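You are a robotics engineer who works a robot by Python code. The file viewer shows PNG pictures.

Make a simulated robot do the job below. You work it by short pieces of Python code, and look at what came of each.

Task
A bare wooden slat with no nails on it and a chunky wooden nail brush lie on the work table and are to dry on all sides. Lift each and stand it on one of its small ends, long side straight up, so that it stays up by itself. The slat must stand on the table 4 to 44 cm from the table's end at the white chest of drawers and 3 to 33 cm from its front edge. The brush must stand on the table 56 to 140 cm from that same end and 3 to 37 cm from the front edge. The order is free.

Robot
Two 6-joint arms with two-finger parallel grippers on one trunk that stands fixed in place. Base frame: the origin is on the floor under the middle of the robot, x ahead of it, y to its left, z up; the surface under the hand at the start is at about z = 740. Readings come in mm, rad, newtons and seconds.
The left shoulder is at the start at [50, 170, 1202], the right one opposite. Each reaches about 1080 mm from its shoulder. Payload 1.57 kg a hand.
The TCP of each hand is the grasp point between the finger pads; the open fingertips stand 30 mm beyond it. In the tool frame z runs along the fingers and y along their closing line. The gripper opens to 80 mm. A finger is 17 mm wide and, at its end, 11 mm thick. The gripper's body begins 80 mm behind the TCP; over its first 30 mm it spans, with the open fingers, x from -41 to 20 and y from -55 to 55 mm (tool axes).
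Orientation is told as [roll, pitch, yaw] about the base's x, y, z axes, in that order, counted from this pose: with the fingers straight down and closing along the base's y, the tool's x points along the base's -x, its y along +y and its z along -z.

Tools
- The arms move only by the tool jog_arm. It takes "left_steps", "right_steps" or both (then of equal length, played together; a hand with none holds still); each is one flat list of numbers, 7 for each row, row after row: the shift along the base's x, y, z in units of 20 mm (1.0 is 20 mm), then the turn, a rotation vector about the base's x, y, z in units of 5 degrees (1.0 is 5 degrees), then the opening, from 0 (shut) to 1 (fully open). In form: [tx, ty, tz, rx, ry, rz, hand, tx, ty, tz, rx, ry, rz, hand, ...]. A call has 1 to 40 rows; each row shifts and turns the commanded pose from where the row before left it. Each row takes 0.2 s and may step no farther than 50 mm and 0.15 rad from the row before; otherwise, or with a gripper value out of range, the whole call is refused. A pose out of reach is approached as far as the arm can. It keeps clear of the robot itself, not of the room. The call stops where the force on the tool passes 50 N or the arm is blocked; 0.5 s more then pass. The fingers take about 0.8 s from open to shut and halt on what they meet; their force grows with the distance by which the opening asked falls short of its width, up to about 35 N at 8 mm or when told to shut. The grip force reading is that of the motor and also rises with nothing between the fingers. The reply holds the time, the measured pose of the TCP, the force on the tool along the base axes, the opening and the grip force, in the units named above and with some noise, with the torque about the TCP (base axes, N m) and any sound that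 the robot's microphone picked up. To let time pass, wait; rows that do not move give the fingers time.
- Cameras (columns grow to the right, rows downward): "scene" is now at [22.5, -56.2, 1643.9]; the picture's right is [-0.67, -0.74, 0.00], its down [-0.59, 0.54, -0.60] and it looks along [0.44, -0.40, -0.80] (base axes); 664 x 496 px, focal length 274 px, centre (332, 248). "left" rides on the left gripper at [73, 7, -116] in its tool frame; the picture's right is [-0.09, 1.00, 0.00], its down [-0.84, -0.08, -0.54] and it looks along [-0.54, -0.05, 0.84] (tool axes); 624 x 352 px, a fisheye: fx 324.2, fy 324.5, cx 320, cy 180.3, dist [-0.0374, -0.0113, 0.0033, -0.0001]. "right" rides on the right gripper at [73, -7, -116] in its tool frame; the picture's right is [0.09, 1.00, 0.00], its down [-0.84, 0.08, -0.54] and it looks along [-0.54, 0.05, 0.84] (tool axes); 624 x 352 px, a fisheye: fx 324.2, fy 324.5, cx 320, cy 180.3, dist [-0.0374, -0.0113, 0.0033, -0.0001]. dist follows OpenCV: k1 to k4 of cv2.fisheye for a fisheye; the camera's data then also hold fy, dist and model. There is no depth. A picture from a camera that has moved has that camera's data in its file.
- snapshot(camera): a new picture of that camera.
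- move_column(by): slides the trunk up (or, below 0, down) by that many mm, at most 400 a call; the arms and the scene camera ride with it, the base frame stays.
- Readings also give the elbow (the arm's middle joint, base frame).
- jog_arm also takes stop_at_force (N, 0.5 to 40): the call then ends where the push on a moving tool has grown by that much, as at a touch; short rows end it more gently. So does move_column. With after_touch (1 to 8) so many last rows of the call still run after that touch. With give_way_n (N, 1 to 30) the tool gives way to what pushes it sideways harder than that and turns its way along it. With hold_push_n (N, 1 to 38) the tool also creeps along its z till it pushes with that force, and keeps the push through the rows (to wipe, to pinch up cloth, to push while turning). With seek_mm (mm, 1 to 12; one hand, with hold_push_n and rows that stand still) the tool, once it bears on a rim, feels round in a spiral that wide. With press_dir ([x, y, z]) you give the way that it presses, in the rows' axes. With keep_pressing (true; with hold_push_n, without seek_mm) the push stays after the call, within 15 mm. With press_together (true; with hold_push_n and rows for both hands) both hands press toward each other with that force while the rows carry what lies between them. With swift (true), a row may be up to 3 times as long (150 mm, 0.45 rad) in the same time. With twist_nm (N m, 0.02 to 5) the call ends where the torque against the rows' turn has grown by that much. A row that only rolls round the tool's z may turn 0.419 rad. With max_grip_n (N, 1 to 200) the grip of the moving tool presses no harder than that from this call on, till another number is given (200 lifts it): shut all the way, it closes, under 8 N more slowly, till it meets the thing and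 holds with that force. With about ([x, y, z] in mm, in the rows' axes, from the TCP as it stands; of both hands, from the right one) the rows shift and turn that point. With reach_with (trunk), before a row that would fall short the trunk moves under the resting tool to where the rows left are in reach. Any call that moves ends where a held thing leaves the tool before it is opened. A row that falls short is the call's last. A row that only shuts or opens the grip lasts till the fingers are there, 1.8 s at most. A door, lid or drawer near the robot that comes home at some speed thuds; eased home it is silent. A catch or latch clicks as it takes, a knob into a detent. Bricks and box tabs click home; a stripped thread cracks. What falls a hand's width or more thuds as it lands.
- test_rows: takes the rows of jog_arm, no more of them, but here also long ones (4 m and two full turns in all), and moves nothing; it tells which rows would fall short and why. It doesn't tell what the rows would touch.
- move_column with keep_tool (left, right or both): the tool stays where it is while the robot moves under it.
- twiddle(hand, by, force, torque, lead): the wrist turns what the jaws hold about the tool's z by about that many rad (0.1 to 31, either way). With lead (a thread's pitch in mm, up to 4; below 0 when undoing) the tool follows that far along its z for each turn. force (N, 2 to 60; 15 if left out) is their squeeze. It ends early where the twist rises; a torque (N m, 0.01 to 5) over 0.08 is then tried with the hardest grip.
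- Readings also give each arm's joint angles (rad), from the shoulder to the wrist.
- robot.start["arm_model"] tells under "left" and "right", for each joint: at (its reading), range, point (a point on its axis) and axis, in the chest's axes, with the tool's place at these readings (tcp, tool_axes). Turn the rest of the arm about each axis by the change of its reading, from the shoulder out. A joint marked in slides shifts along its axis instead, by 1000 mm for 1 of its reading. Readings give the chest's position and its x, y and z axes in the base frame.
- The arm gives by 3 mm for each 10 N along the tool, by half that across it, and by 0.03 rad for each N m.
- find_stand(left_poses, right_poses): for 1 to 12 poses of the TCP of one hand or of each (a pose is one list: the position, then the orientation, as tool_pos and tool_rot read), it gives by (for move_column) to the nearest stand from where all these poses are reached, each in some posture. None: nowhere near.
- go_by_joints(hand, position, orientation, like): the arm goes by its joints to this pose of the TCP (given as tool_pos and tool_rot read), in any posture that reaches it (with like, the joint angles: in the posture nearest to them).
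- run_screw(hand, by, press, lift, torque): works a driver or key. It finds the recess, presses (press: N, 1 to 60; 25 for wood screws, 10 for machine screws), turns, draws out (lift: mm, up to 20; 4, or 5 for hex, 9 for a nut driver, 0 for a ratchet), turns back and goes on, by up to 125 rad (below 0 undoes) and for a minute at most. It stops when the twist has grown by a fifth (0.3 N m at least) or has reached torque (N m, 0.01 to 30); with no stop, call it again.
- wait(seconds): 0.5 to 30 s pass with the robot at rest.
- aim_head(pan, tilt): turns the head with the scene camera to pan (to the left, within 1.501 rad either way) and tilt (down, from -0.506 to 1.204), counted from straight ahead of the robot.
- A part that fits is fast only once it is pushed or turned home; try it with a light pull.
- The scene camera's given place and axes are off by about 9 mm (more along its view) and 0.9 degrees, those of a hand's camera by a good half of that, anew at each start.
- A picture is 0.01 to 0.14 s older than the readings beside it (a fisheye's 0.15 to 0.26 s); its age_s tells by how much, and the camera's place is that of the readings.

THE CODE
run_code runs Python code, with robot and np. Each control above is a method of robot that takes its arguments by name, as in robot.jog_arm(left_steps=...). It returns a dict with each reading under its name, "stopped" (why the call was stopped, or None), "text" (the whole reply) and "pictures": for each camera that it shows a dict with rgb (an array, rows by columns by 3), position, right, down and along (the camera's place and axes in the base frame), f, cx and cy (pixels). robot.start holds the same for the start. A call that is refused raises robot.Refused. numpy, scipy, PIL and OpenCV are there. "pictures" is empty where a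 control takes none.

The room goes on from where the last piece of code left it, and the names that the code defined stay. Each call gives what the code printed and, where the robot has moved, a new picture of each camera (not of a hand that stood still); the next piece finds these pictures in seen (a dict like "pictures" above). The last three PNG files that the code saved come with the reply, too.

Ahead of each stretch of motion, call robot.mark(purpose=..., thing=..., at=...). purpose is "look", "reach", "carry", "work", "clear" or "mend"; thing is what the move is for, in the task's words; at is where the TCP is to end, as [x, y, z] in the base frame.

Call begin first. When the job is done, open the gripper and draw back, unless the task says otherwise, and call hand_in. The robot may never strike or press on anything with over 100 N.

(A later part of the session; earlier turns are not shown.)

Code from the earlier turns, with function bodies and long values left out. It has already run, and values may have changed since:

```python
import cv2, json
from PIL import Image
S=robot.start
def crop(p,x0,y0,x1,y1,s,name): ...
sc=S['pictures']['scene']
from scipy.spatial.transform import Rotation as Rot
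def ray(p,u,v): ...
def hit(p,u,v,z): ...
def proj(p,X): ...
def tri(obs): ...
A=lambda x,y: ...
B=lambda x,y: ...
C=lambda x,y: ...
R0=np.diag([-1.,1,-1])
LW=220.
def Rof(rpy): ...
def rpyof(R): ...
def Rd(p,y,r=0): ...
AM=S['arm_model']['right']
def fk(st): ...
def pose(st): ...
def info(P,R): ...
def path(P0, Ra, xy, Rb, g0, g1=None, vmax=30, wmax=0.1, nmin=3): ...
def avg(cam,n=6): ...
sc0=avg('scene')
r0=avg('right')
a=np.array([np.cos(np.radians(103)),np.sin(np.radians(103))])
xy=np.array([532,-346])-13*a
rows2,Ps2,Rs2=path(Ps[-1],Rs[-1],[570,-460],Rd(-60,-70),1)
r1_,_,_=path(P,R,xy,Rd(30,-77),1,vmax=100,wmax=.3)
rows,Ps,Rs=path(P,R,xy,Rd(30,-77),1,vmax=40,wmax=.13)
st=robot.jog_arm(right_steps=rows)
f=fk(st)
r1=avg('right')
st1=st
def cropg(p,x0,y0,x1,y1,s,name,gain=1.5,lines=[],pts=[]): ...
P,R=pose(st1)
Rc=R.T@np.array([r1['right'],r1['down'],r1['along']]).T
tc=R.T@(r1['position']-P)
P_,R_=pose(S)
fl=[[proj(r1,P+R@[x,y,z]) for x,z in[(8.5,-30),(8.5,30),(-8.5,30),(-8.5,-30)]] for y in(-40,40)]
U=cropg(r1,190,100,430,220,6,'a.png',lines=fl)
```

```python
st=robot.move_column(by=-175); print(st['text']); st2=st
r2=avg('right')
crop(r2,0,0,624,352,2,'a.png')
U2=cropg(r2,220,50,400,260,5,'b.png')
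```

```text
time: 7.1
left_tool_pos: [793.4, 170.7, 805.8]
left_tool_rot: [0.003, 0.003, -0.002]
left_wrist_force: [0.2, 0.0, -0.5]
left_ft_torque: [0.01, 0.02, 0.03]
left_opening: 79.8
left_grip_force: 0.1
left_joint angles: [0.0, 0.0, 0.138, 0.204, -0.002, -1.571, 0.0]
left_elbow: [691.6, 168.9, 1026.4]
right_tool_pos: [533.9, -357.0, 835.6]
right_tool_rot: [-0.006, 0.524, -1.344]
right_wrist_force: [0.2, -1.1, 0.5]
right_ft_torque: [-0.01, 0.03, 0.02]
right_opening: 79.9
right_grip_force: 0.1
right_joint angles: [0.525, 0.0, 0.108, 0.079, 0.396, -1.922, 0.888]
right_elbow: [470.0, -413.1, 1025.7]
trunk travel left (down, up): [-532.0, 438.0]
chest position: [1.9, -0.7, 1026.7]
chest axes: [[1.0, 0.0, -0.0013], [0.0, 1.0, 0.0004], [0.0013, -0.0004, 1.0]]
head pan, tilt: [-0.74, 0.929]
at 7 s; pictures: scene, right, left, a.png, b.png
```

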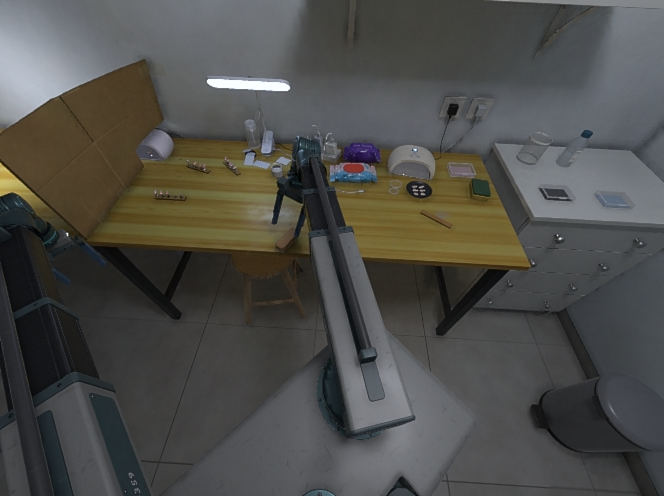

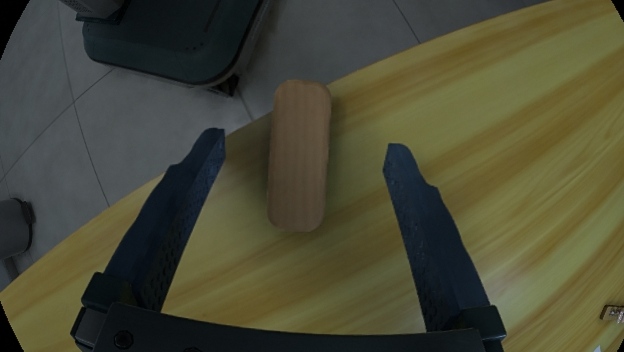

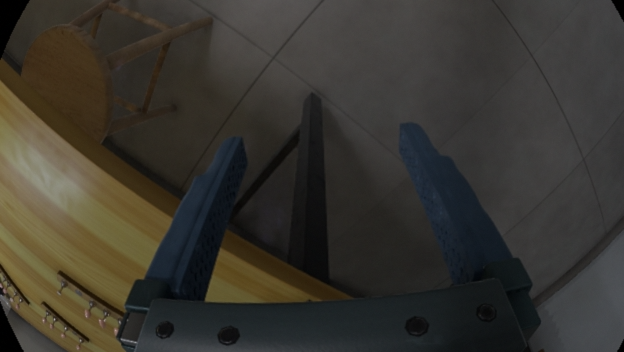

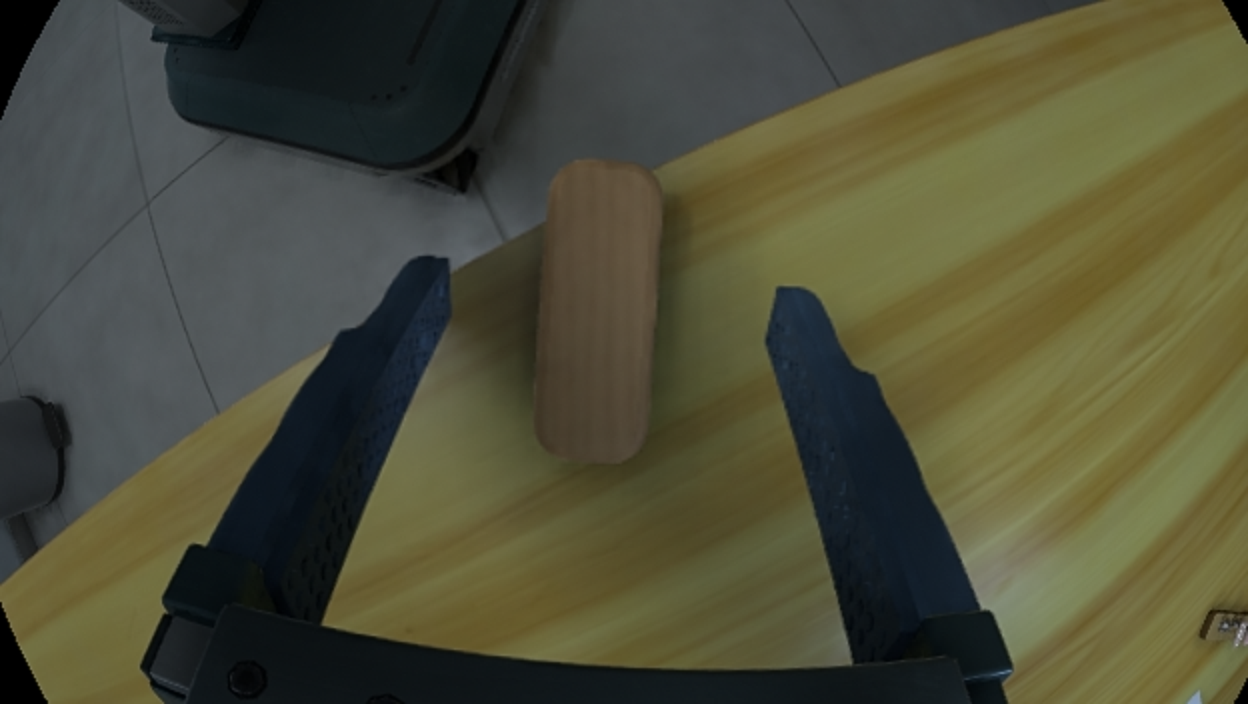

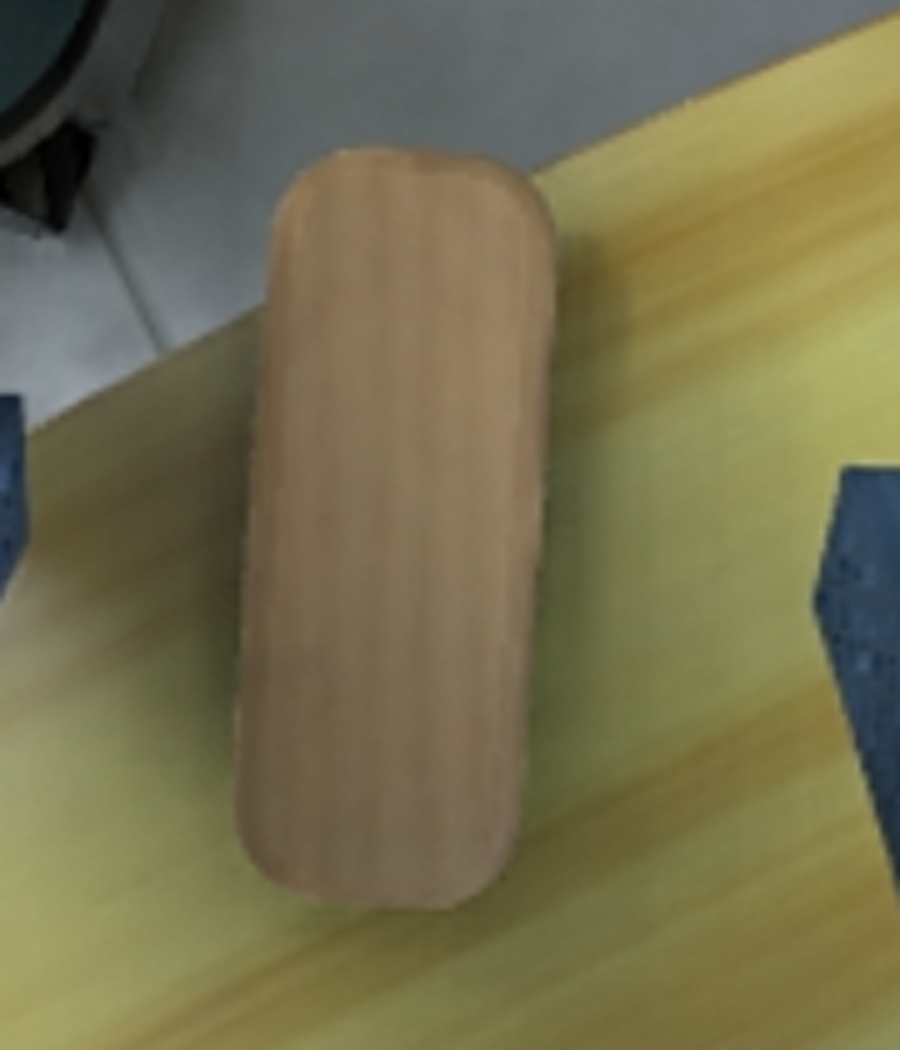

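```python
from scipy.optimize import least_squares
from scipy.ndimage import map_coordinates, gaussian_filter
def camR(p):
    M=np.array([p['right'],p['down'],p['along']]).T; u,_,vt=np.linalg.svd(M); return u@vt
Rcs=[];tcs=[]
for s_,p in((S,r0),(st1,r1),(st2,r2)):
    P_,R_=pose(s_);Rcs.append(R_.T@camR(p));tcs.append(R_.T@(p['position']-P_))
print(tcs)
Rc0=Rot.from_matrix(Rcs).mean().as_matrix(); tc0=np.array([73.2,-7,-116.2])
kd=r0['dist']
def cproj(c):
    c=np.atleast_2d(c); r=np.hypot(c[:,0],c[:,1])+1e-12; th=np.arctan2(r,c[:,2])
    t=th*(1+kd[0]*th**2+kd[1]*th**4+kd[2]*th**6+kd[3]*th**8)
    return np.c_[320+324.2*t*c[:,0]/r,180.3+324.5*t*c[:,1]/r]
def cray(uv):
    uv=np.atleast_2d(uv);xd=(uv[:,0]-320)/324.2;yd=(uv[:,1]-180.3)/324.5;rd=np.hypot(xd,yd)+1e-12;th=rd
    for i in range(12): th=rd/(1+kd[0]*th**2+kd[1]*th**4+kd[2]*th**6+kd[3]*th**8)
    return np.c_[np.sin(th)*xd/rd,np.sin(th)*yd/rd,np.cos(th)]
def edgepts(p,guess,okf):
    im=np.asarray(p['rgb'],float); Y=(im[...,0]+im[...,1])/2-im[...,2]; out=[]
    for i in range(1,len(guess)-1):
        g=guess[i]
        if not(12<g[0]<612 and 10<g[1]<340) or not okf(*g): continue
        t=guess[i+1]-guess[i-1];n=np.array([-t[1],t[0]])/np.linalg.norm(t)
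        s=np.arange(-14,14.01,.25);v=map_coordinates(Y,[g[1]+s*n[1],g[0]+s*n[0]],order=1,mode='nearest')
        d=np.abs(gaussian_filter(v,3,order=1));k=d.argmax()
        if 4<k<len(s)-5: out.append(g+n*s[k])
    return np.array(out)
E=[np.array([454,-368,740.])+t*np.array([.717,.697,0]) for t in np.arange(-500,700,15)]
e0=edgepts(r0,np.array([proj(r0,X) for X in E]),lambda u,v:v<295)
e1=edgepts(r1,np.array([proj(r1,X) for X in E]),lambda u,v:u<115 or 240<u<270 or 330<u<570)
e2=edgepts(r2,np.array([proj(r2,X) for X in E]),lambda u,v:u<135 or 345<u<570)
fing=np.array([U(206,176),U(214,352),U(1191,260),U(1155,425)])
cropg(r0,320,250,370,290,16,'a.png');cropg(r1,310,275,360,315,16,'b.png')
ims=[]
for p,e in((r0,e0),(r1,e1),(r2,e2)):
    cropg(p,0,0,624,352,1,'t.png',pts=e);ims.append(np.array(Image.open('t.png')))
import os;os.remove('t.png')
Image.fromarray(np.vstack(ims)).save('c.png')
```

```text
[array([  74.328,   -6.091, -116.646]), array([  73.065,   -7.436, -116.311]), array([  71.86 ,   -8.774, -116.884])]
at 7 s; pictures: a.png, b.png, c.png
```

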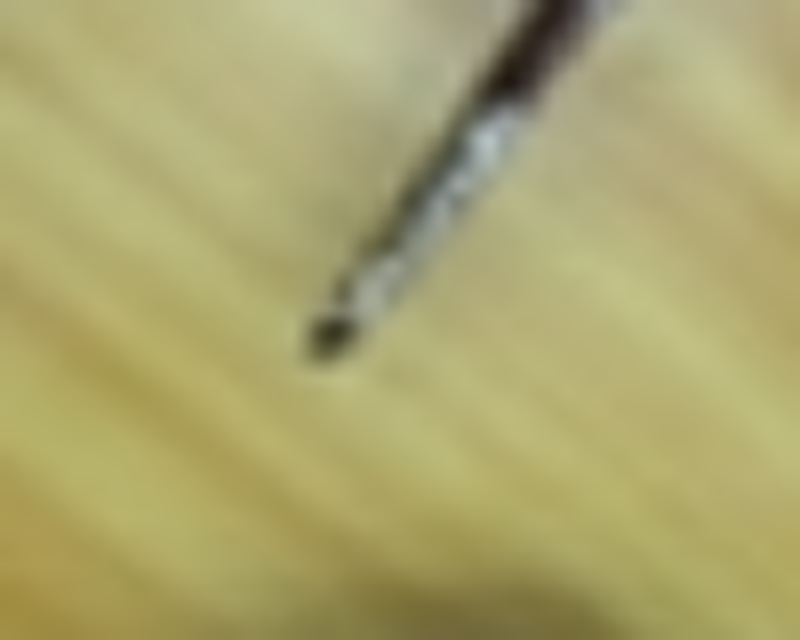

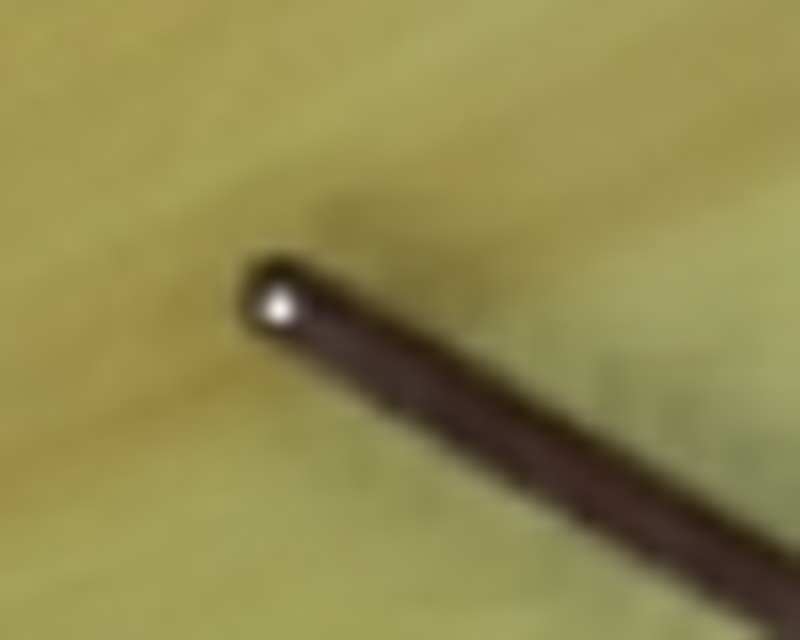

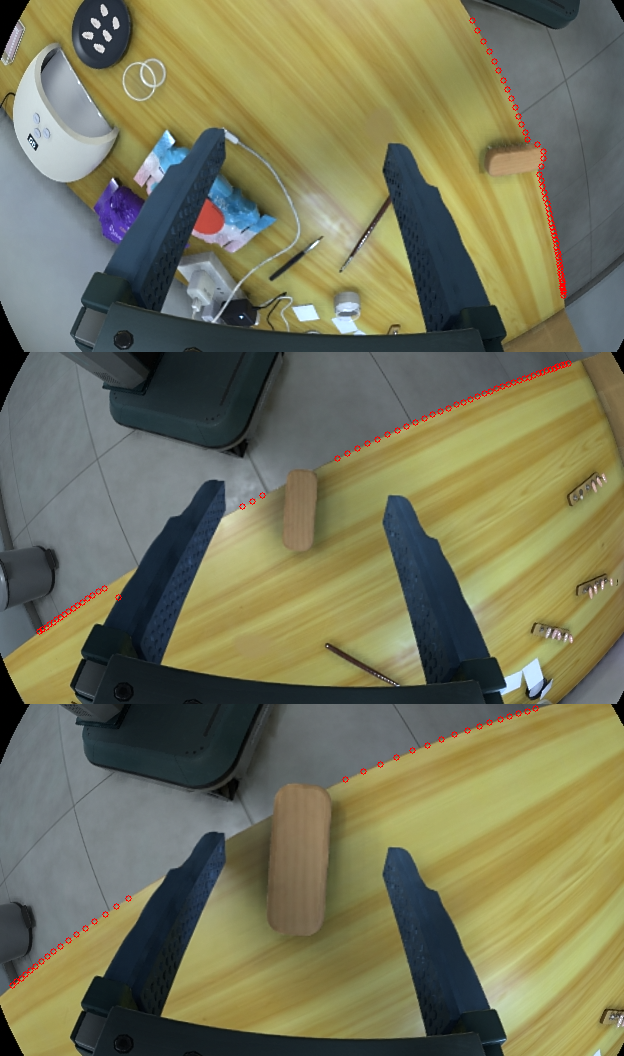

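```python
for p in(r0,r1,r2): print(p['position'],p['along'].tolist(),p['right'].tolist(),[q['pictures']['right']['position'] for q in p['rs']][:2])
print(seen['right']['position'],seen['scene']['position'])
e0=e0[(e0[:,1]<138)|(e0[:,1]>178)]; e1=e1[~((e1[:,0]>110)&(e1[:,0]<130))]
def ccam(p,x):
    Rn=camR(p); return p['position']+Rn@x[:3], Rn@Rot.from_rotvec(x[3:6]).as_matrix()
def H(p,uv,z,x):
    o,Rw=ccam(p,x); d=cray(uv)@Rw.T; return o+d*((z-o[2])/d[:,2])[:,None]
def PJ(p,X,x):
    o,Rw=ccam(p,x); return cproj((np.atleast_2d(X)-o)@Rw)
def TP(Xt,x):
    return cproj((np.atleast_2d(Xt)-tc0-Rc0@x[:3])@(Rc0@Rot.from_rotvec(x[3:6]).as_matrix()))
def res(x):
    r=[x[:3]/4,x[3:6]/.006,[(x[9]-8.5)/.4]]
    w=x[9]; r.append(((TP([[w,-40,30],[-w,-40,30],[w,40,30],[-w,40,30]],x)-fing)/.7).ravel())
    n=np.array([np.sin(x[7]),-np.cos(x[7])])
    for p,e in((r0,e0),(r1,e1),(r2,e2)):
        X=H(p,e,x[6],x); r.append((X[:,:2]@n-x[8])/np.linalg.norm(X-p['position'],axis=1)*324/1.5)
    return np.concatenate(r)
sol=least_squares(res,[0,0,0,0,0,0,740,.77,580,8.5],x_scale=[1,1,1,.002,.002,.002,1,.002,1,1]); cal=sol.x
print(cal,np.sqrt(np.diag(np.linalg.inv(sol.jac.T@sol.jac)))); print(sol.fun.round(1))
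print('cam in tool',tc0+Rc0@cal[:3])
for z in(765,770,775):
  for p,uv in((r1,[U(670,101),U(645,596),U(578,190),U(557,520),U(763,190),U(742,520)]),(r2,[U2(420,150),U2(378,909),U2(268,270),U2(236,790),U2(555,270),U2(523,790)])):
    X=H(p,np.array(uv),z,cal)
    print(z,'L',np.linalg.norm(X[0]-X[1]).round(1),'c',(X[0]+X[1])/2,'side c',X[2:].mean(0),'w',np.linalg.norm(X[2]-X[4]).round(1),[np.degrees(np.arctan2(*(X[i]-X[i+1])[1::-1])).round(1) for i in(2,4)])
```

```text
[ 374.6 -633.5 1097. ] [0.5381, 0.0499, -0.8414] [-0.0927, 0.9957000000000001, -0.0002] [array([ 374.6, -633.5, 1097. ]), array([ 374.6, -633.5, 1097. ])]
[ 527.  -353.9 1146.9] [0.05559999999999999, -0.0332, -0.9978999999999999] [0.9519000000000001, 0.30339999999999995, 0.04299999999999999] [array([ 527. , -353.9, 1146.9]), array([ 527. , -353.9, 1146.9])]
[ 525.2 -355.2  972.8] [0.05620000000000001, -0.03389999999999999, -0.9978999999999999] [0.9519000000000001, 0.30339999999999995, 0.0433] [array([ 525.2, -355.2,  972.8]), array([ 525.2, -355.2,  972.8])]
[ 525.2 -355.2  972.8] [  22.3  -55.6 1469.3]
[  6.803  -3.441   5.878  -0.006   0.003  -0.001 716.968   0.781 574.335   8.124] [0.483 0.48  0.704 0.003 0.003 0.003 7.113 0.003 1.839 0.179]
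[ 1.7 -0.9  1.5 -1.   0.5 -0.2 -0.9  0.1  0.4  0.3  0.1  0.1 -0.8 -0.2  0.4 -0.2 -0.1 -0.  -0.1 -0.1 -0.  -0.1 -0.  -0.2 -0.1 -0.   0.1 -0.1 -0.  -0.1 -0.1
 -0.  -0.2  0.1 -0.1 -0.   0.   0.1 -0.1 -0.  -0.   0.   0.1  0.1 -0.  -0.   0.   0.   0.1  0.1  0.1 -0.   0.   0.   0.1  0.1  0.1  0.1  0.1 -0.  -0.  -0.1
 -0.   0.  -0.1  0.   0.1 -0.   0.1  0.1  0.1 -0.   0.1 -0.   0.1 -0.  -0.3 -0.  -0.1  0.1  0.   0.1 -0.1 -0.1 -0.  -0.  -0.2 -0.2  0.  -0.1 -0.1 -0.1 -0.1
  0.  -0.  -0.  -0.   0.1 -0.1 -0.1 -0.1 -0.1 -0.1 -0.  -0.  -0.  -0.1  0.1 -0.1 -0.1  0.  -0.2 -0.  -0.1 -0.1 -0.1  0.  -0.   0.1  0.  -0.  -0.  -0.1  0.1
  0.1  0.   0.   0.   0.   0.   0.1 -0.1  0.2  0.1  0.1  0.1  0.1  0.3  0.1  0.  -0.   0.1  0.1  0.   0.1  0.1  0.2  0.1]
cam in tool [  73.544   -0.187 -109.407]
765 L 96.4 c [ 524.32  -345.222  765.   ] side c [ 525.244 -346.32   765.   ] w 35.9 [np.float64(104.1), np.float64(104.1)]
765 L 96.7 c [ 526.017 -346.788  765.   ] side c [ 525.756 -347.089  765.   ] w 36.2 [np.float64(104.2), np.float64(104.2)]
770 L 95.1 c [ 524.432 -345.269  770.   ] side c [ 525.344 -346.352  770.   ] w 35.4 [np.float64(104.1), np.float64(104.1)]
770 L 94.3 c [ 526.14  -346.869  770.   ] side c [ 525.885 -347.162  770.   ] w 35.3 [np.float64(104.2), np.float64(104.2)]
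775 L 93.8 c [ 524.544 -345.316  775.   ] side c [ 525.444 -346.384  775.   ] w 34.9 [np.float64(104.1), np.float64(104.1)]
775 L 91.9 c [ 526.262 -346.95   775.   ] side c [ 526.014 -347.236  775.   ] w 34.4 [np.float64(104.2), np.float64(104.2)]
at 7 s; pictures: none, as the robot has not moved
```

```python
from scipy.ndimage import binary_erosion
def tex(p,extra=[]):
    im=np.asarray(p['rgb'],float)+1
    m=(im[...,1]/im[...,2]>1.25)&(im[...,0]/im[...,1]<1.25)&(im[...,0]/im[...,1]>.9)&(im[...,1]>45)
    for x0,y0,x1,y1 in extra: m[y0:y1,x0:x1]=False
    m=binary_erosion(m,iterations=5)
    return gaussian_filter(np.log(im[...,1]/im[...,0])*1.0+0.25*np.log(im[...,2]/im[...,0]),.7),m
T0=tex(r0,[(475,135,552,182),(520,300,624,352),(355,100,405,150)]);T1=tex(r1,[(275,110,325,205),(575,0,624,120),(225,275,280,315)]);T2=tex(r2,[(258,72,340,240)])
es=np.array([.712,.702,0]);ed=np.array([.702,-.712,0])
def ortho(p,T,z,x,s0,s1,d0,d1,O=np.array([450,-365,0.])):
    ss,dd=np.meshgrid(np.arange(s0,s1,1.),np.arange(d0,d1,1.))
    X=O+ss[...,None]*es+dd[...,None]*ed+[0,0,z]; uv=PJ(p,X.reshape(-1,3),x)
    v=map_coordinates(T[0],uv[:,::-1].T,order=1).reshape(ss.shape); m=map_coordinates(T[1].astype(float),uv[:,::-1].T,order=1).reshape(ss.shape)>.99
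    return v,m
def ncc(a,b):
    m=a[1]&b[1];w=gaussian_filter(m*1.,8)+1e-6
    A_=(a[0]-gaussian_filter(a[0]*m,8)/w)[m];B_=(b[0]-gaussian_filter(b[0]*m,8)/w)[m]
    return (A_@B_)/np.sqrt((A_@A_)*(B_@B_))
def res2(x): return np.r_[res(x),(x[6]-740)/2]
cal=least_squares(res2,cal,x_scale=[1,1,1,.002,.002,.002,1,.002,1,1]).x;print(cal)
for z in range(720,756,2):
    o=[ortho(p,T,z,cal,-200,500,0,320) for p,T in((r0,T0),(r1,T1),(r2,T2))]
    print(z,round(ncc(o[0],o[1]),3),round(ncc(o[0],o[2]),3),round(ncc(o[1],o[2]),3))
```

```text
[  5.754  -3.937   5.369  -0.009   0.01   -0.005 738.128   0.786 579.419   8.15 ]
720 0.672 0.271 0.546
722 0.727 0.355 0.582
724 0.779 0.442 0.62
726 0.826 0.529 0.66
728 0.866 0.612 0.702
730 0.899 0.694 0.747
732 0.924 0.772 0.792
734 0.939 0.843 0.835
736 0.943 0.9 0.875
738 0.935 0.936 0.912
740 0.914 0.947 0.941
742 0.881 0.93 0.961
744 0.837 0.885 0.97
746 0.785 0.82 0.967
748 0.725 0.739 0.952
750 0.66 0.65 0.927
752 0.593 0.555 0.894
754 0.525 0.455 0.854
at 7 s; pictures: none, as the robot has not moved
```

```python
X=H(r2,np.array([U2(420,150),U2(378,909),U2(268,270),U2(236,790),U2(555,270),U2(523,790)]),768,cal); bc=X.mean(0)
def tool_from_cam(p):
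    R_=camR(p)@Rc0.T; return p['position']-R_@tc0,R_
Pc,_=tool_from_cam(r2); P,R=pose(st2); print(bc,Pc,P)
a=np.array([np.cos(np.radians(104.2)),np.sin(np.radians(104.2))])
xy=bc[:2]-13*a
rows,Ps,Rs=path(Pc,Rd(30,-77),xy,Rd(30,-75.8),1,.8)
print(Ps[-1]-Ps[0])
robot.mark(purpose="reach",thing="nail brush",at=[float(xy[0]),float(xy[1]),776])
st=robot.jog_arm(right_steps=rows); print(st['right_tool_pos'],st['right_tool_rot'],st['stopped'])
st=robot.move_column(by=-59,stop_at_force=6); print(st['text']); st3=st
r3=avg('right'); print(tool_from_cam(r3)[0])
crop(r3,0,0,624,352,2,'a.png')
```

```text
[ 526.244 -347.142  768.   ] [ 532.572 -358.85   835.534] [ 533.9 -357.   835.6]
[-3.139 -0.894  0.   ]
[531.5, -358.5, 836.2] [0.002, 0.522, -1.324] None
time: 12.2
left_tool_pos: [792.8, 169.8, 747.2]
left_tool_rot: [0.003, 0.003, -0.002]
left_wrist_force: [0.0, -0.1, -0.7]
left_ft_torque: [0.05, -0.03, -0.01]
left_opening: 79.8
left_grip_force: 0.1
left_joint angles: [0.0, 0.0, 0.14, 0.202, -0.002, -1.571, 0.002]
left_elbow: [690.5, 166.7, 966.4]
right_tool_pos: [532.0, -359.1, 775.2]
right_tool_rot: [0.001, 0.523, -1.325]
right_wrist_force: [-0.5, 1.0, 0.4]
right_ft_torque: [0.0, 0.02, 0.02]
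right_opening: 64.3
right_grip_force: 0.0
right_joint angles: [0.527, 0.0, 0.106, 0.079, 0.393, -1.927, 0.866]
right_elbow: [468.9, -414.9, 964.8]
trunk travel left (down, up): [-473.0, 497.0]
chest position: [2.3, -0.4, 967.0]
chest axes: [[1.0, 0.0, -0.0014], [0.0, 1.0, 0.0004], [0.0014, -0.0004, 1.0]]
head pan, tilt: [-0.74, 0.929]
[ 530.333 -359.596  776.864]
at 12 s; pictures: scene, right, left, a.png
```

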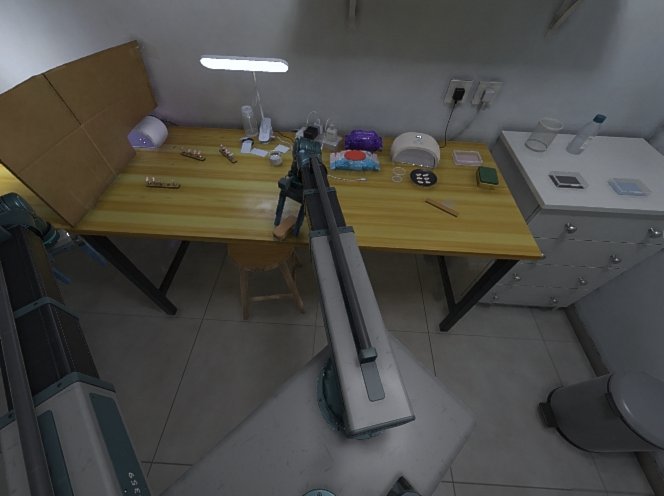

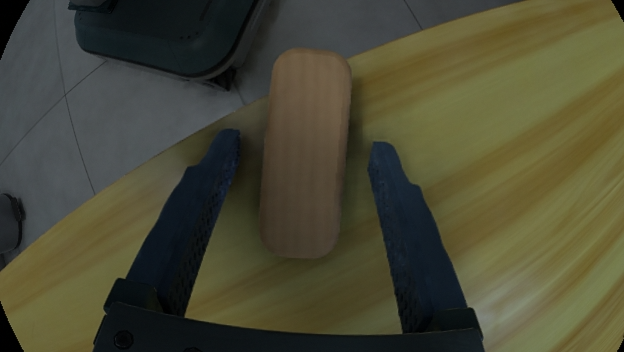

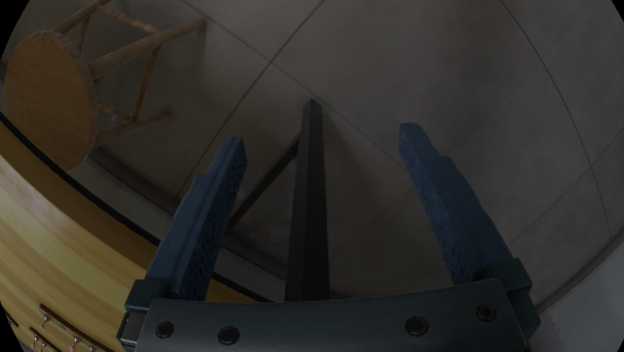

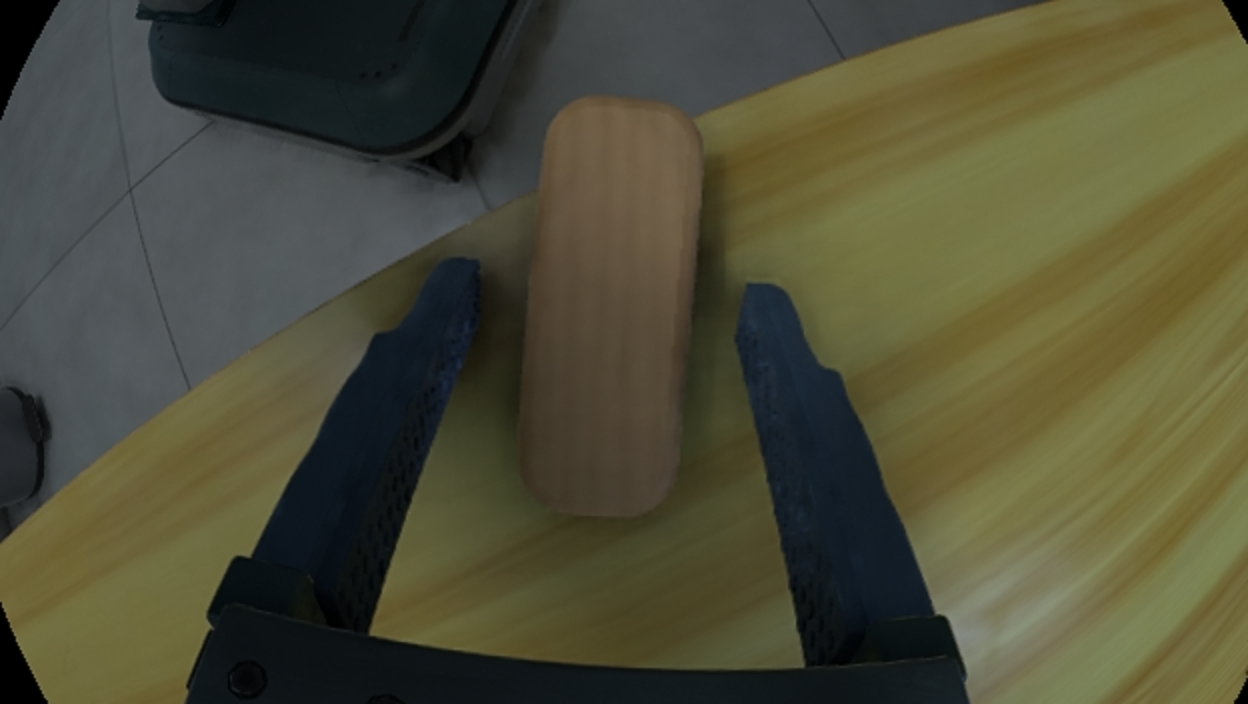

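```python
def show(st):
    print('t',st['time'],'pos',st['right_tool_pos'],'rot',np.degrees(st['right_tool_rot']).round(2),'F',st['right_wrist_force'],'T',st['right_ft_torque'],'open',st['right_opening'],'grip',st['right_grip_force'],'trunk',st['trunk travel left (down, up)'],'stopped',st['stopped'])
    for l in st['text'].split('\n'):
        if not l.startswith(('time','left_','right_','trunk','chest','head','right joints')): print('  >',l)
st=robot.jog_arm(right_steps=[0,0,0,0,0,0,0],max_grip_n=20); show(st); st4=st
r4=avg('right'); crop(r4,0,0,624,352,2,'a.png')
```

```text
t 14.9 pos [531.6, -359.3, 775.3] rot [ -0.06  29.97 -75.92] F [-0.5, -1.1, 3.0] T [0.02, -0.04, -0.01] open 35.1 grip 20.0 trunk [-473.0, 497.0] stopped None
at 15 s; pictures: scene, right, a.png
```

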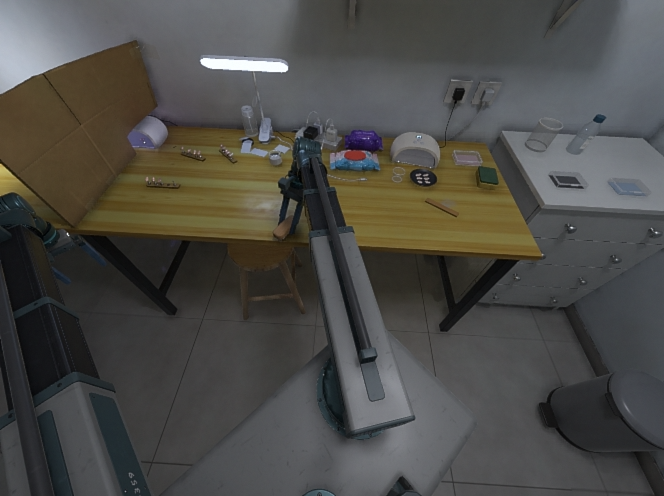

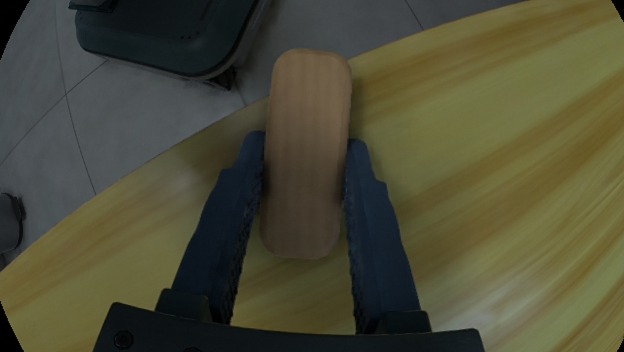

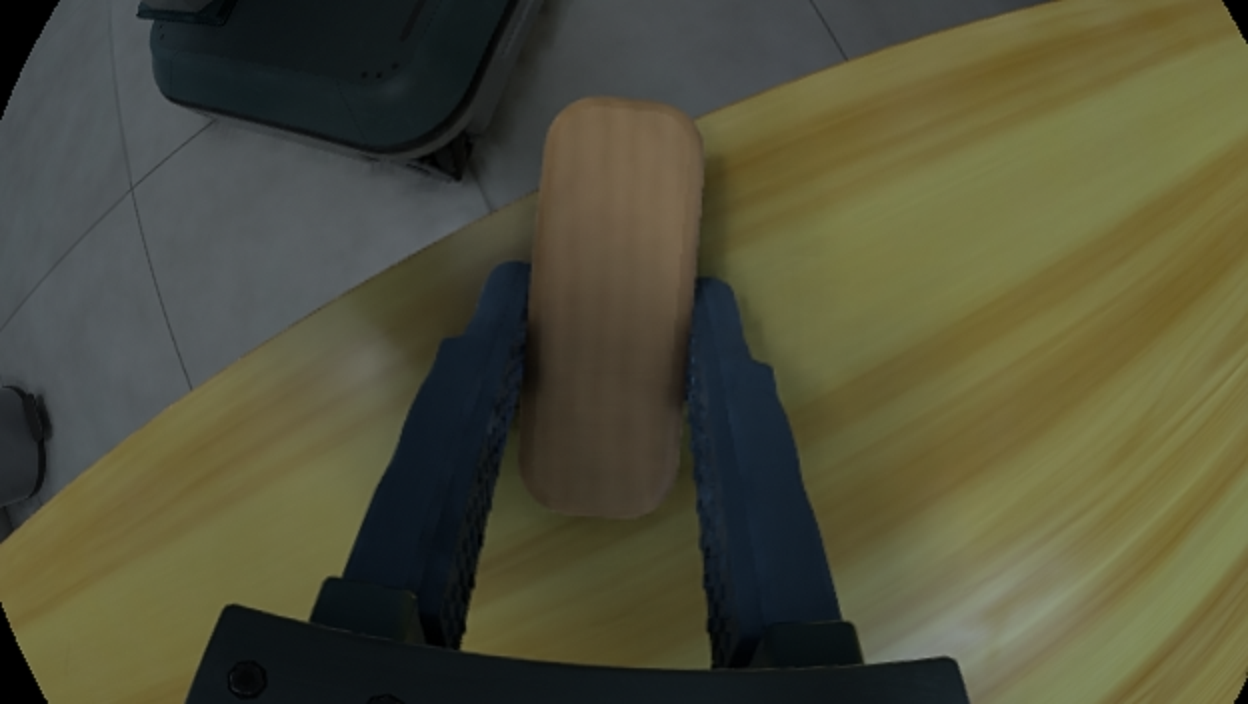

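```python
print('pen end',H(r1,[327,293],743,cal))
Pg=np.array([531.4,-359.2,776]);Rg=Rd(30,-75.8)
a3=np.r_[a,0];l3=np.cross([0,0,1],a3)
box=np.array([np.r_[bc[:2],z]+i*48*a3+j*18*l3 for z in(741,768) for i in(-1,1) for j in(-1,1)])
boxT=(box-Pg)@Rg
tgt=np.array([555,-430])+20*a
rows,Ps,Rs=path(Pg+[0,0,85],Rg,tgt,Rd(-60,-75.8),0,wmax=.12)
print(len(rows)//7,min((p+boxT@R.T)[:,2].min() for p,R in zip(Ps,Rs)),Ps[-1],info(Ps[-1],Rs[-1]))
robot.mark(purpose="carry",thing="nail brush",at=[float(tgt[0]),float(tgt[1]),802])
st=robot.move_column(by=85); show(st)
r5=avg('right',3)
t=robot.test_rows(right_steps=rows)['text'];print(t)
if 'every row' in t and st['right_opening']>30:
    st=robot.jog_arm(right_steps=rows); show(st); st6=st
    r6=avg('right'); crop(r6,0,0,624,352,2,'a.png'); print(tool_from_cam(r6)[0],np.degrees(rpyof(tool_from_cam(r6)[1])),st['right_joint angles'])
```

```text
pen end [[ 613.717 -503.017  743.   ]]
21 768.7327360599223 [ 550.094 -410.611  941.526] ('W', array([ 503., -226., 1052.]), 'rad', 457, 'bend', np.float64(71.7))
t 16.4 pos [530.9, -358.1, 859.7] rot [ -0.11  29.97 -75.86] F [-0.8, 0.5, -0.8] T [-0.02, 0.0, -0.02] open 35.2 grip 20.5 trunk [-558.0, 412.0] stopped None
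every row is in reach
t 19.7 pos [550.6, -415.6, 883.4] rot [  0.   -40.62 -75.92] F [-0.1, 0.7, 0.2] T [0.04, 0.02, 0.02] open 24.2 grip 0.1 trunk [-558.0, 412.0] stopped stopped in row 15 (right hand): the held thing left the tool; the commanded pose is now the measured one
  > stopped in row 15 (right hand): the held thing left the tool; the commanded pose is now the measured one
[ 549.298 -415.644  883.892] [ -0.087 -40.494 -75.915] [0.227, 0.0, 0.051, 0.024, -0.651, -1.267, 1.201]
at 20 s; pictures: scene, right, left, a.png
```

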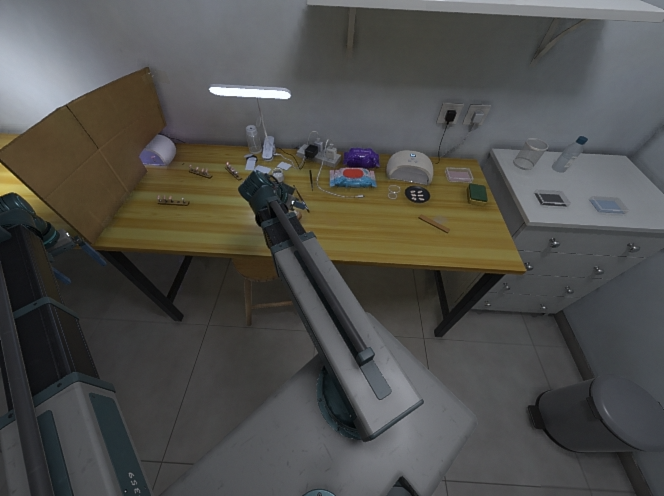

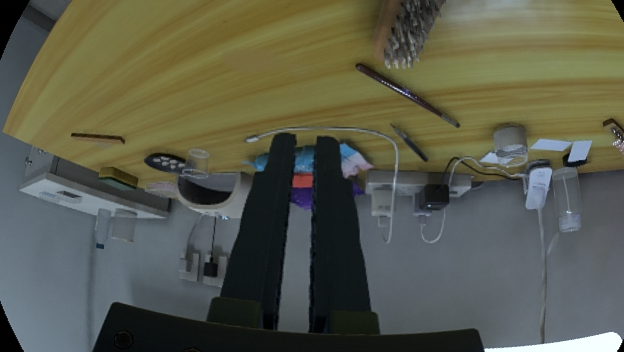

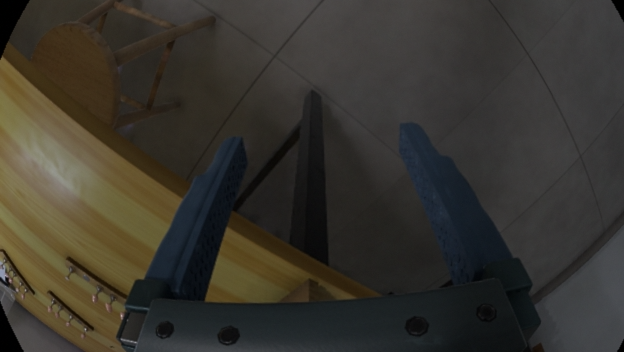

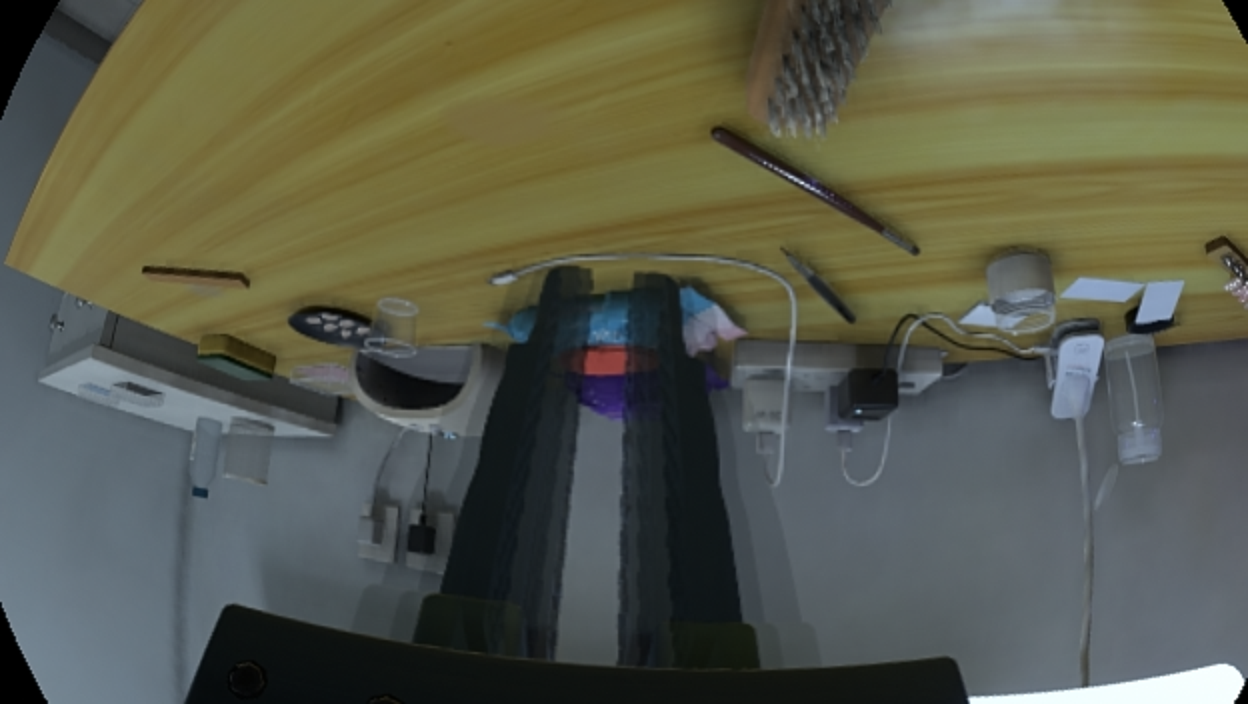

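```python
r6=avg('right'); sc6=avg('scene')
ims=[]
for p in(r3,r4,r5):
    cropg(p,230,30,390,280,3,'t.png');ims.append(np.array(Image.open('t.png')))
os.remove('t.png');Image.fromarray(np.hstack(ims)).save('a.png')
U6=cropg(r6,340,0,480,100,8,'b.png')
US=cropg(sc6,265,180,335,235,14,'c.png')
```

```text
at 20 s; pictures: a.png, b.png, c.png
```

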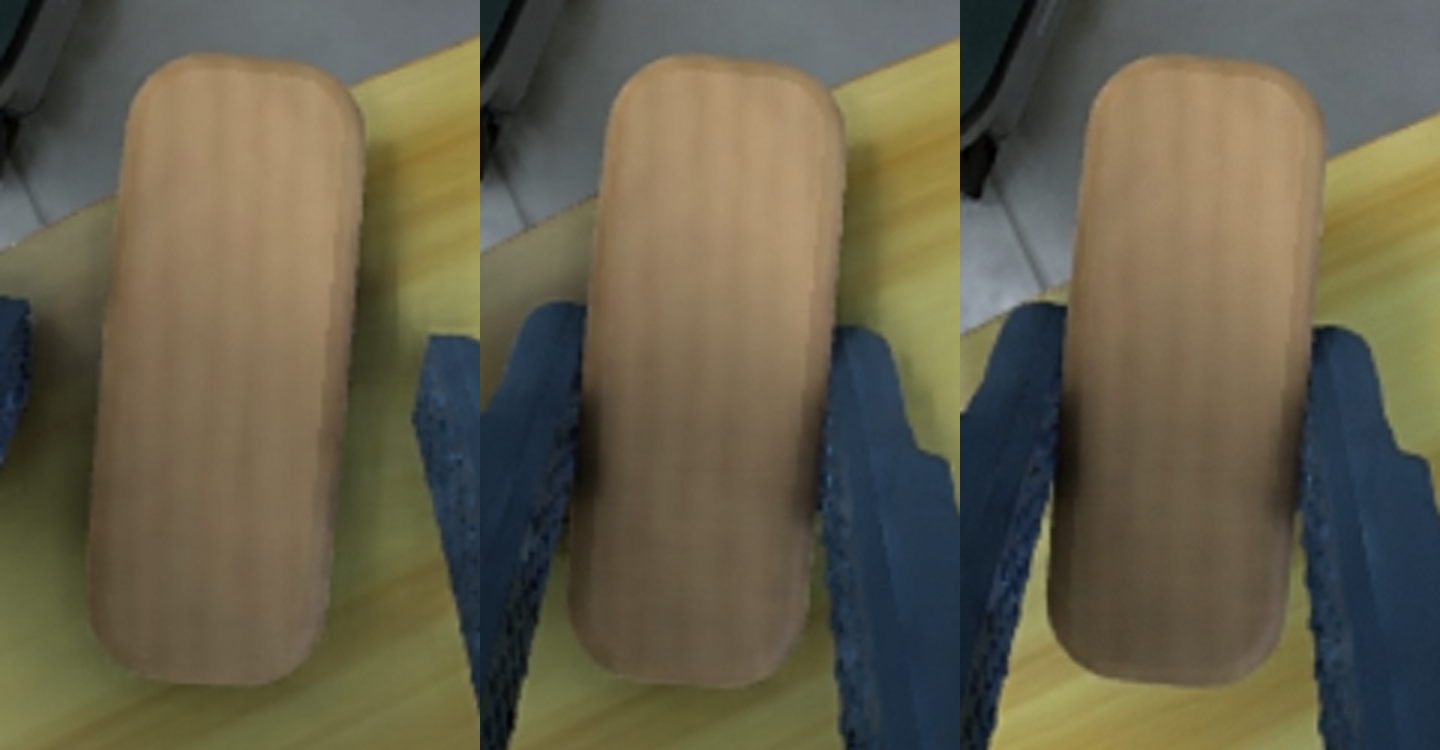

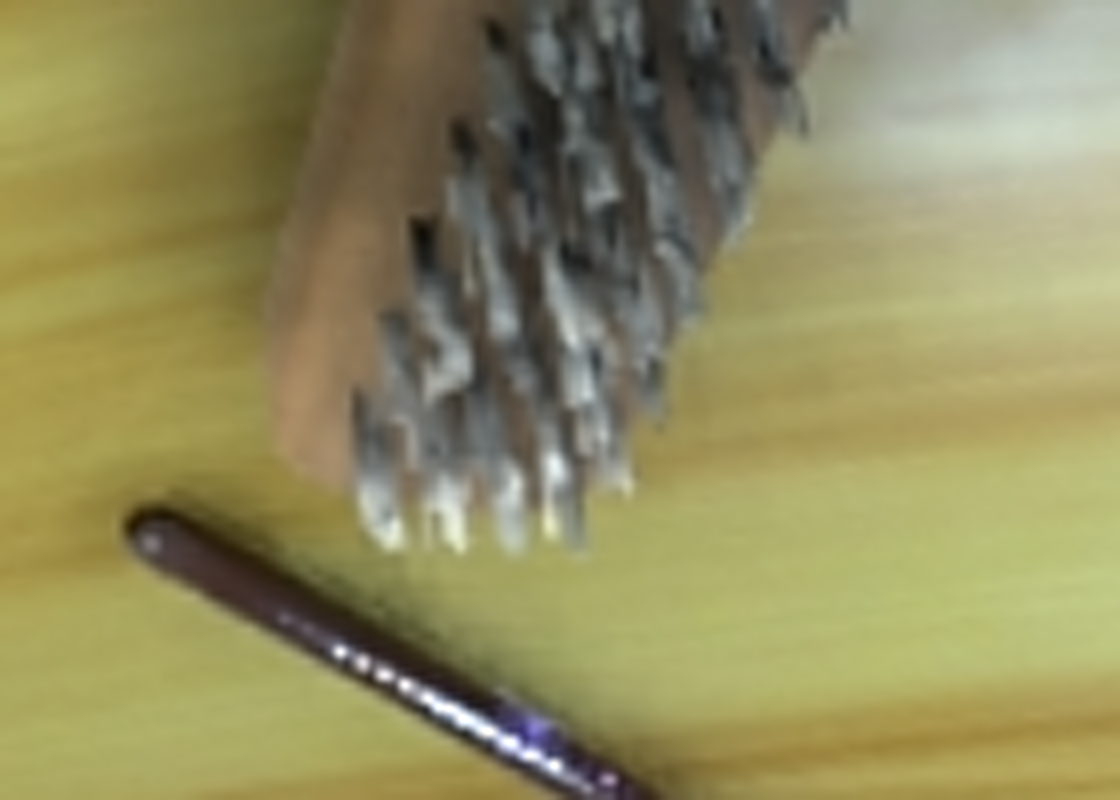

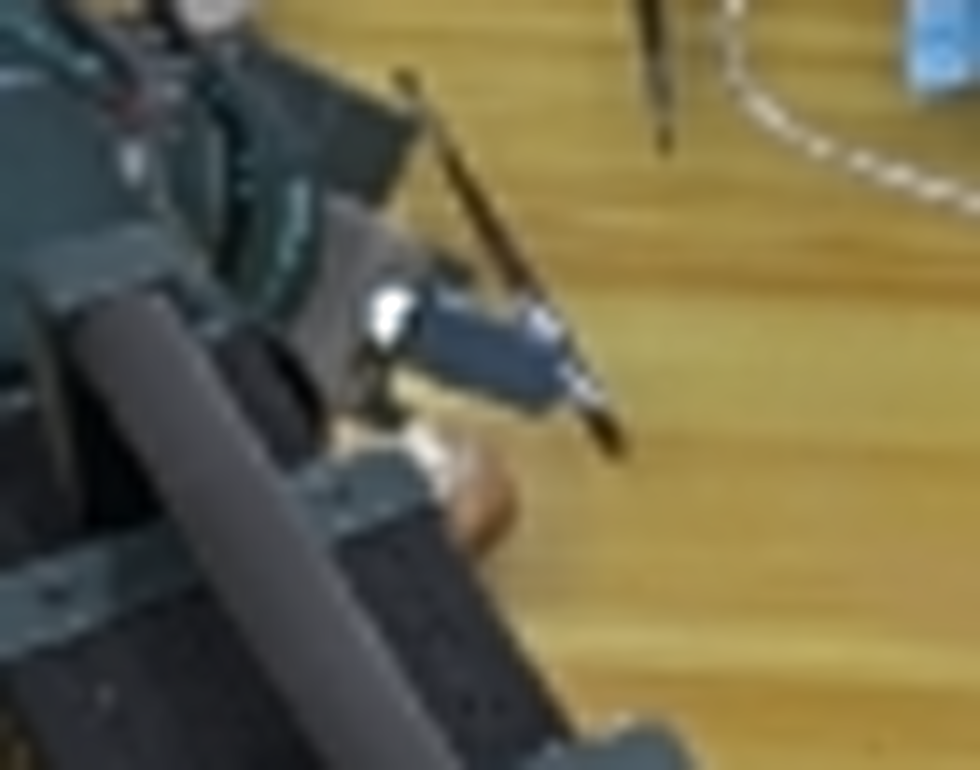

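```python
print('pen end',H(r6,U6(148,535),743,cal),'pen tip',H(r6,[458,126],743,cal),'before',H(r0,[340,271],743,cal))
b=H(r6,np.array([U6(495,30),U6(462,130),U6(422,225),U6(390,318),U6(360,395)]),757,cal);print(b,np.degrees(np.arctan2(*(b[0]-b[-1])[1::-1])))
b=H(r6,np.array([U6(350,0),U6(272,290)]),744,cal);print(b,np.degrees(np.arctan2(*(b[0]-b[-1])[1::-1])))
print(H(r6,np.array([U6(385,545),U6(455,545),U6(515,548),U6(570,548),U6(620,490),U6(660,420),U6(700,320),U6(740,240),U6(803,130),U6(845,25)]),769,cal))
print('corner',H(r6,[3,131],741,cal),'slat',H(r6,np.array([[71,135],[124,140]]),744,cal),'cup',H(r6,[198,155],741,cal))
print(hit(sc6,*US(505,490),755))
print(rows[6::7])
```

```text
pen end [[ 614.353 -506.341  743.   ]] pen tip [[ 772.836 -554.207  743.   ]] before [[ 772.345 -551.999  743.   ]]
[[ 602.116 -410.58   757.   ]
 [ 605.616 -422.435  757.   ]
 [ 608.521 -434.841  757.   ]
 [ 612.157 -447.546  757.   ]
 [ 615.101 -458.976  757.   ]] 105.01865419379347
[[ 596.101 -422.988  744.   ]
 [ 607.51  -461.7    744.   ]] 106.42141382783738
[[ 620.799 -465.64   769.   ]
 [ 626.684 -462.354  769.   ]
 [ 631.969 -459.893  769.   ]
 [ 636.577 -457.192  769.   ]
 [ 635.678 -446.915  769.   ]
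 [ 633.06  -436.164  769.   ]
 [ 628.334 -422.661  769.   ]
 [ 625.418 -412.23   769.   ]
 [ 622.247 -398.447  769.   ]
 [ 618.272 -386.943  769.   ]]
corner [[ -41.102 -871.01   741.   ]] slat [[ 208.235 -821.233  744.   ]
 [ 331.284 -805.742  744.   ]] cup [[ 466.013 -834.145  741.   ]]
[ 623.148 -446.18   755.   ]
[0.0, 0.0, 0.0, 0.0, 0.0, 0.0, 0.0, 0.0, 0.0, 0.0, 0.0, 0.0, 0.0, 0.0, 0.0, 0.0, 0.0, 0.0, 0.0, 0.0, 0.0]
at 20 s; pictures: none, as the robot has not moved
```

```python
print('lamp',tri([(sc0,294,134),(sc6,291,95)]))
a=np.array([np.cos(np.radians(105.5)),np.sin(np.radians(105.5))])
xy=np.array([616.5,-415])-15*a
P,R=tool_from_cam(r6); P=(P+pose(st6)[0])/2
rows,Ps,Rs=path(P,R,xy,Rd(30,-74.5),.15,.8,wmax=.12)
t=robot.test_rows(right_steps=rows)['text'];print(t,info(Ps[-1],Rs[-1]),Ps[-1])
robot.mark(purpose="mend",thing="nail brush",at=[float(xy[0]),float(xy[1]),773])
if 'every row' in t:
    st=robot.jog_arm(right_steps=rows); show(st); st7=st
    r7=avg('right'); U7=cropg(r7,220,50,400,260,5,'b.png'); print(tool_from_cam(r7)[0])
```

```text
lamp (array([ 878.04 , -634.055, 1038.16 ]), [array([ 0.668, -0.019]), array([-0.792,  0.023])])
every row is in reach ('W', array([ 650., -535., 1051.]), 'rad', 702, 'bend', np.float64(111.4)) [ 620.509 -429.454  860.389]
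t 24.1 pos [620.6, -429.3, 859.8] rot [ -0.06  29.79 -74.54] F [0.3, -0.4, -1.1] T [-0.05, 0.01, -0.01] open 63.9 grip 0.1 trunk [-558.0, 412.0] stopped None
[ 619.925 -430.076  861.068]
at 24 s; pictures: scene, right, b.png
```

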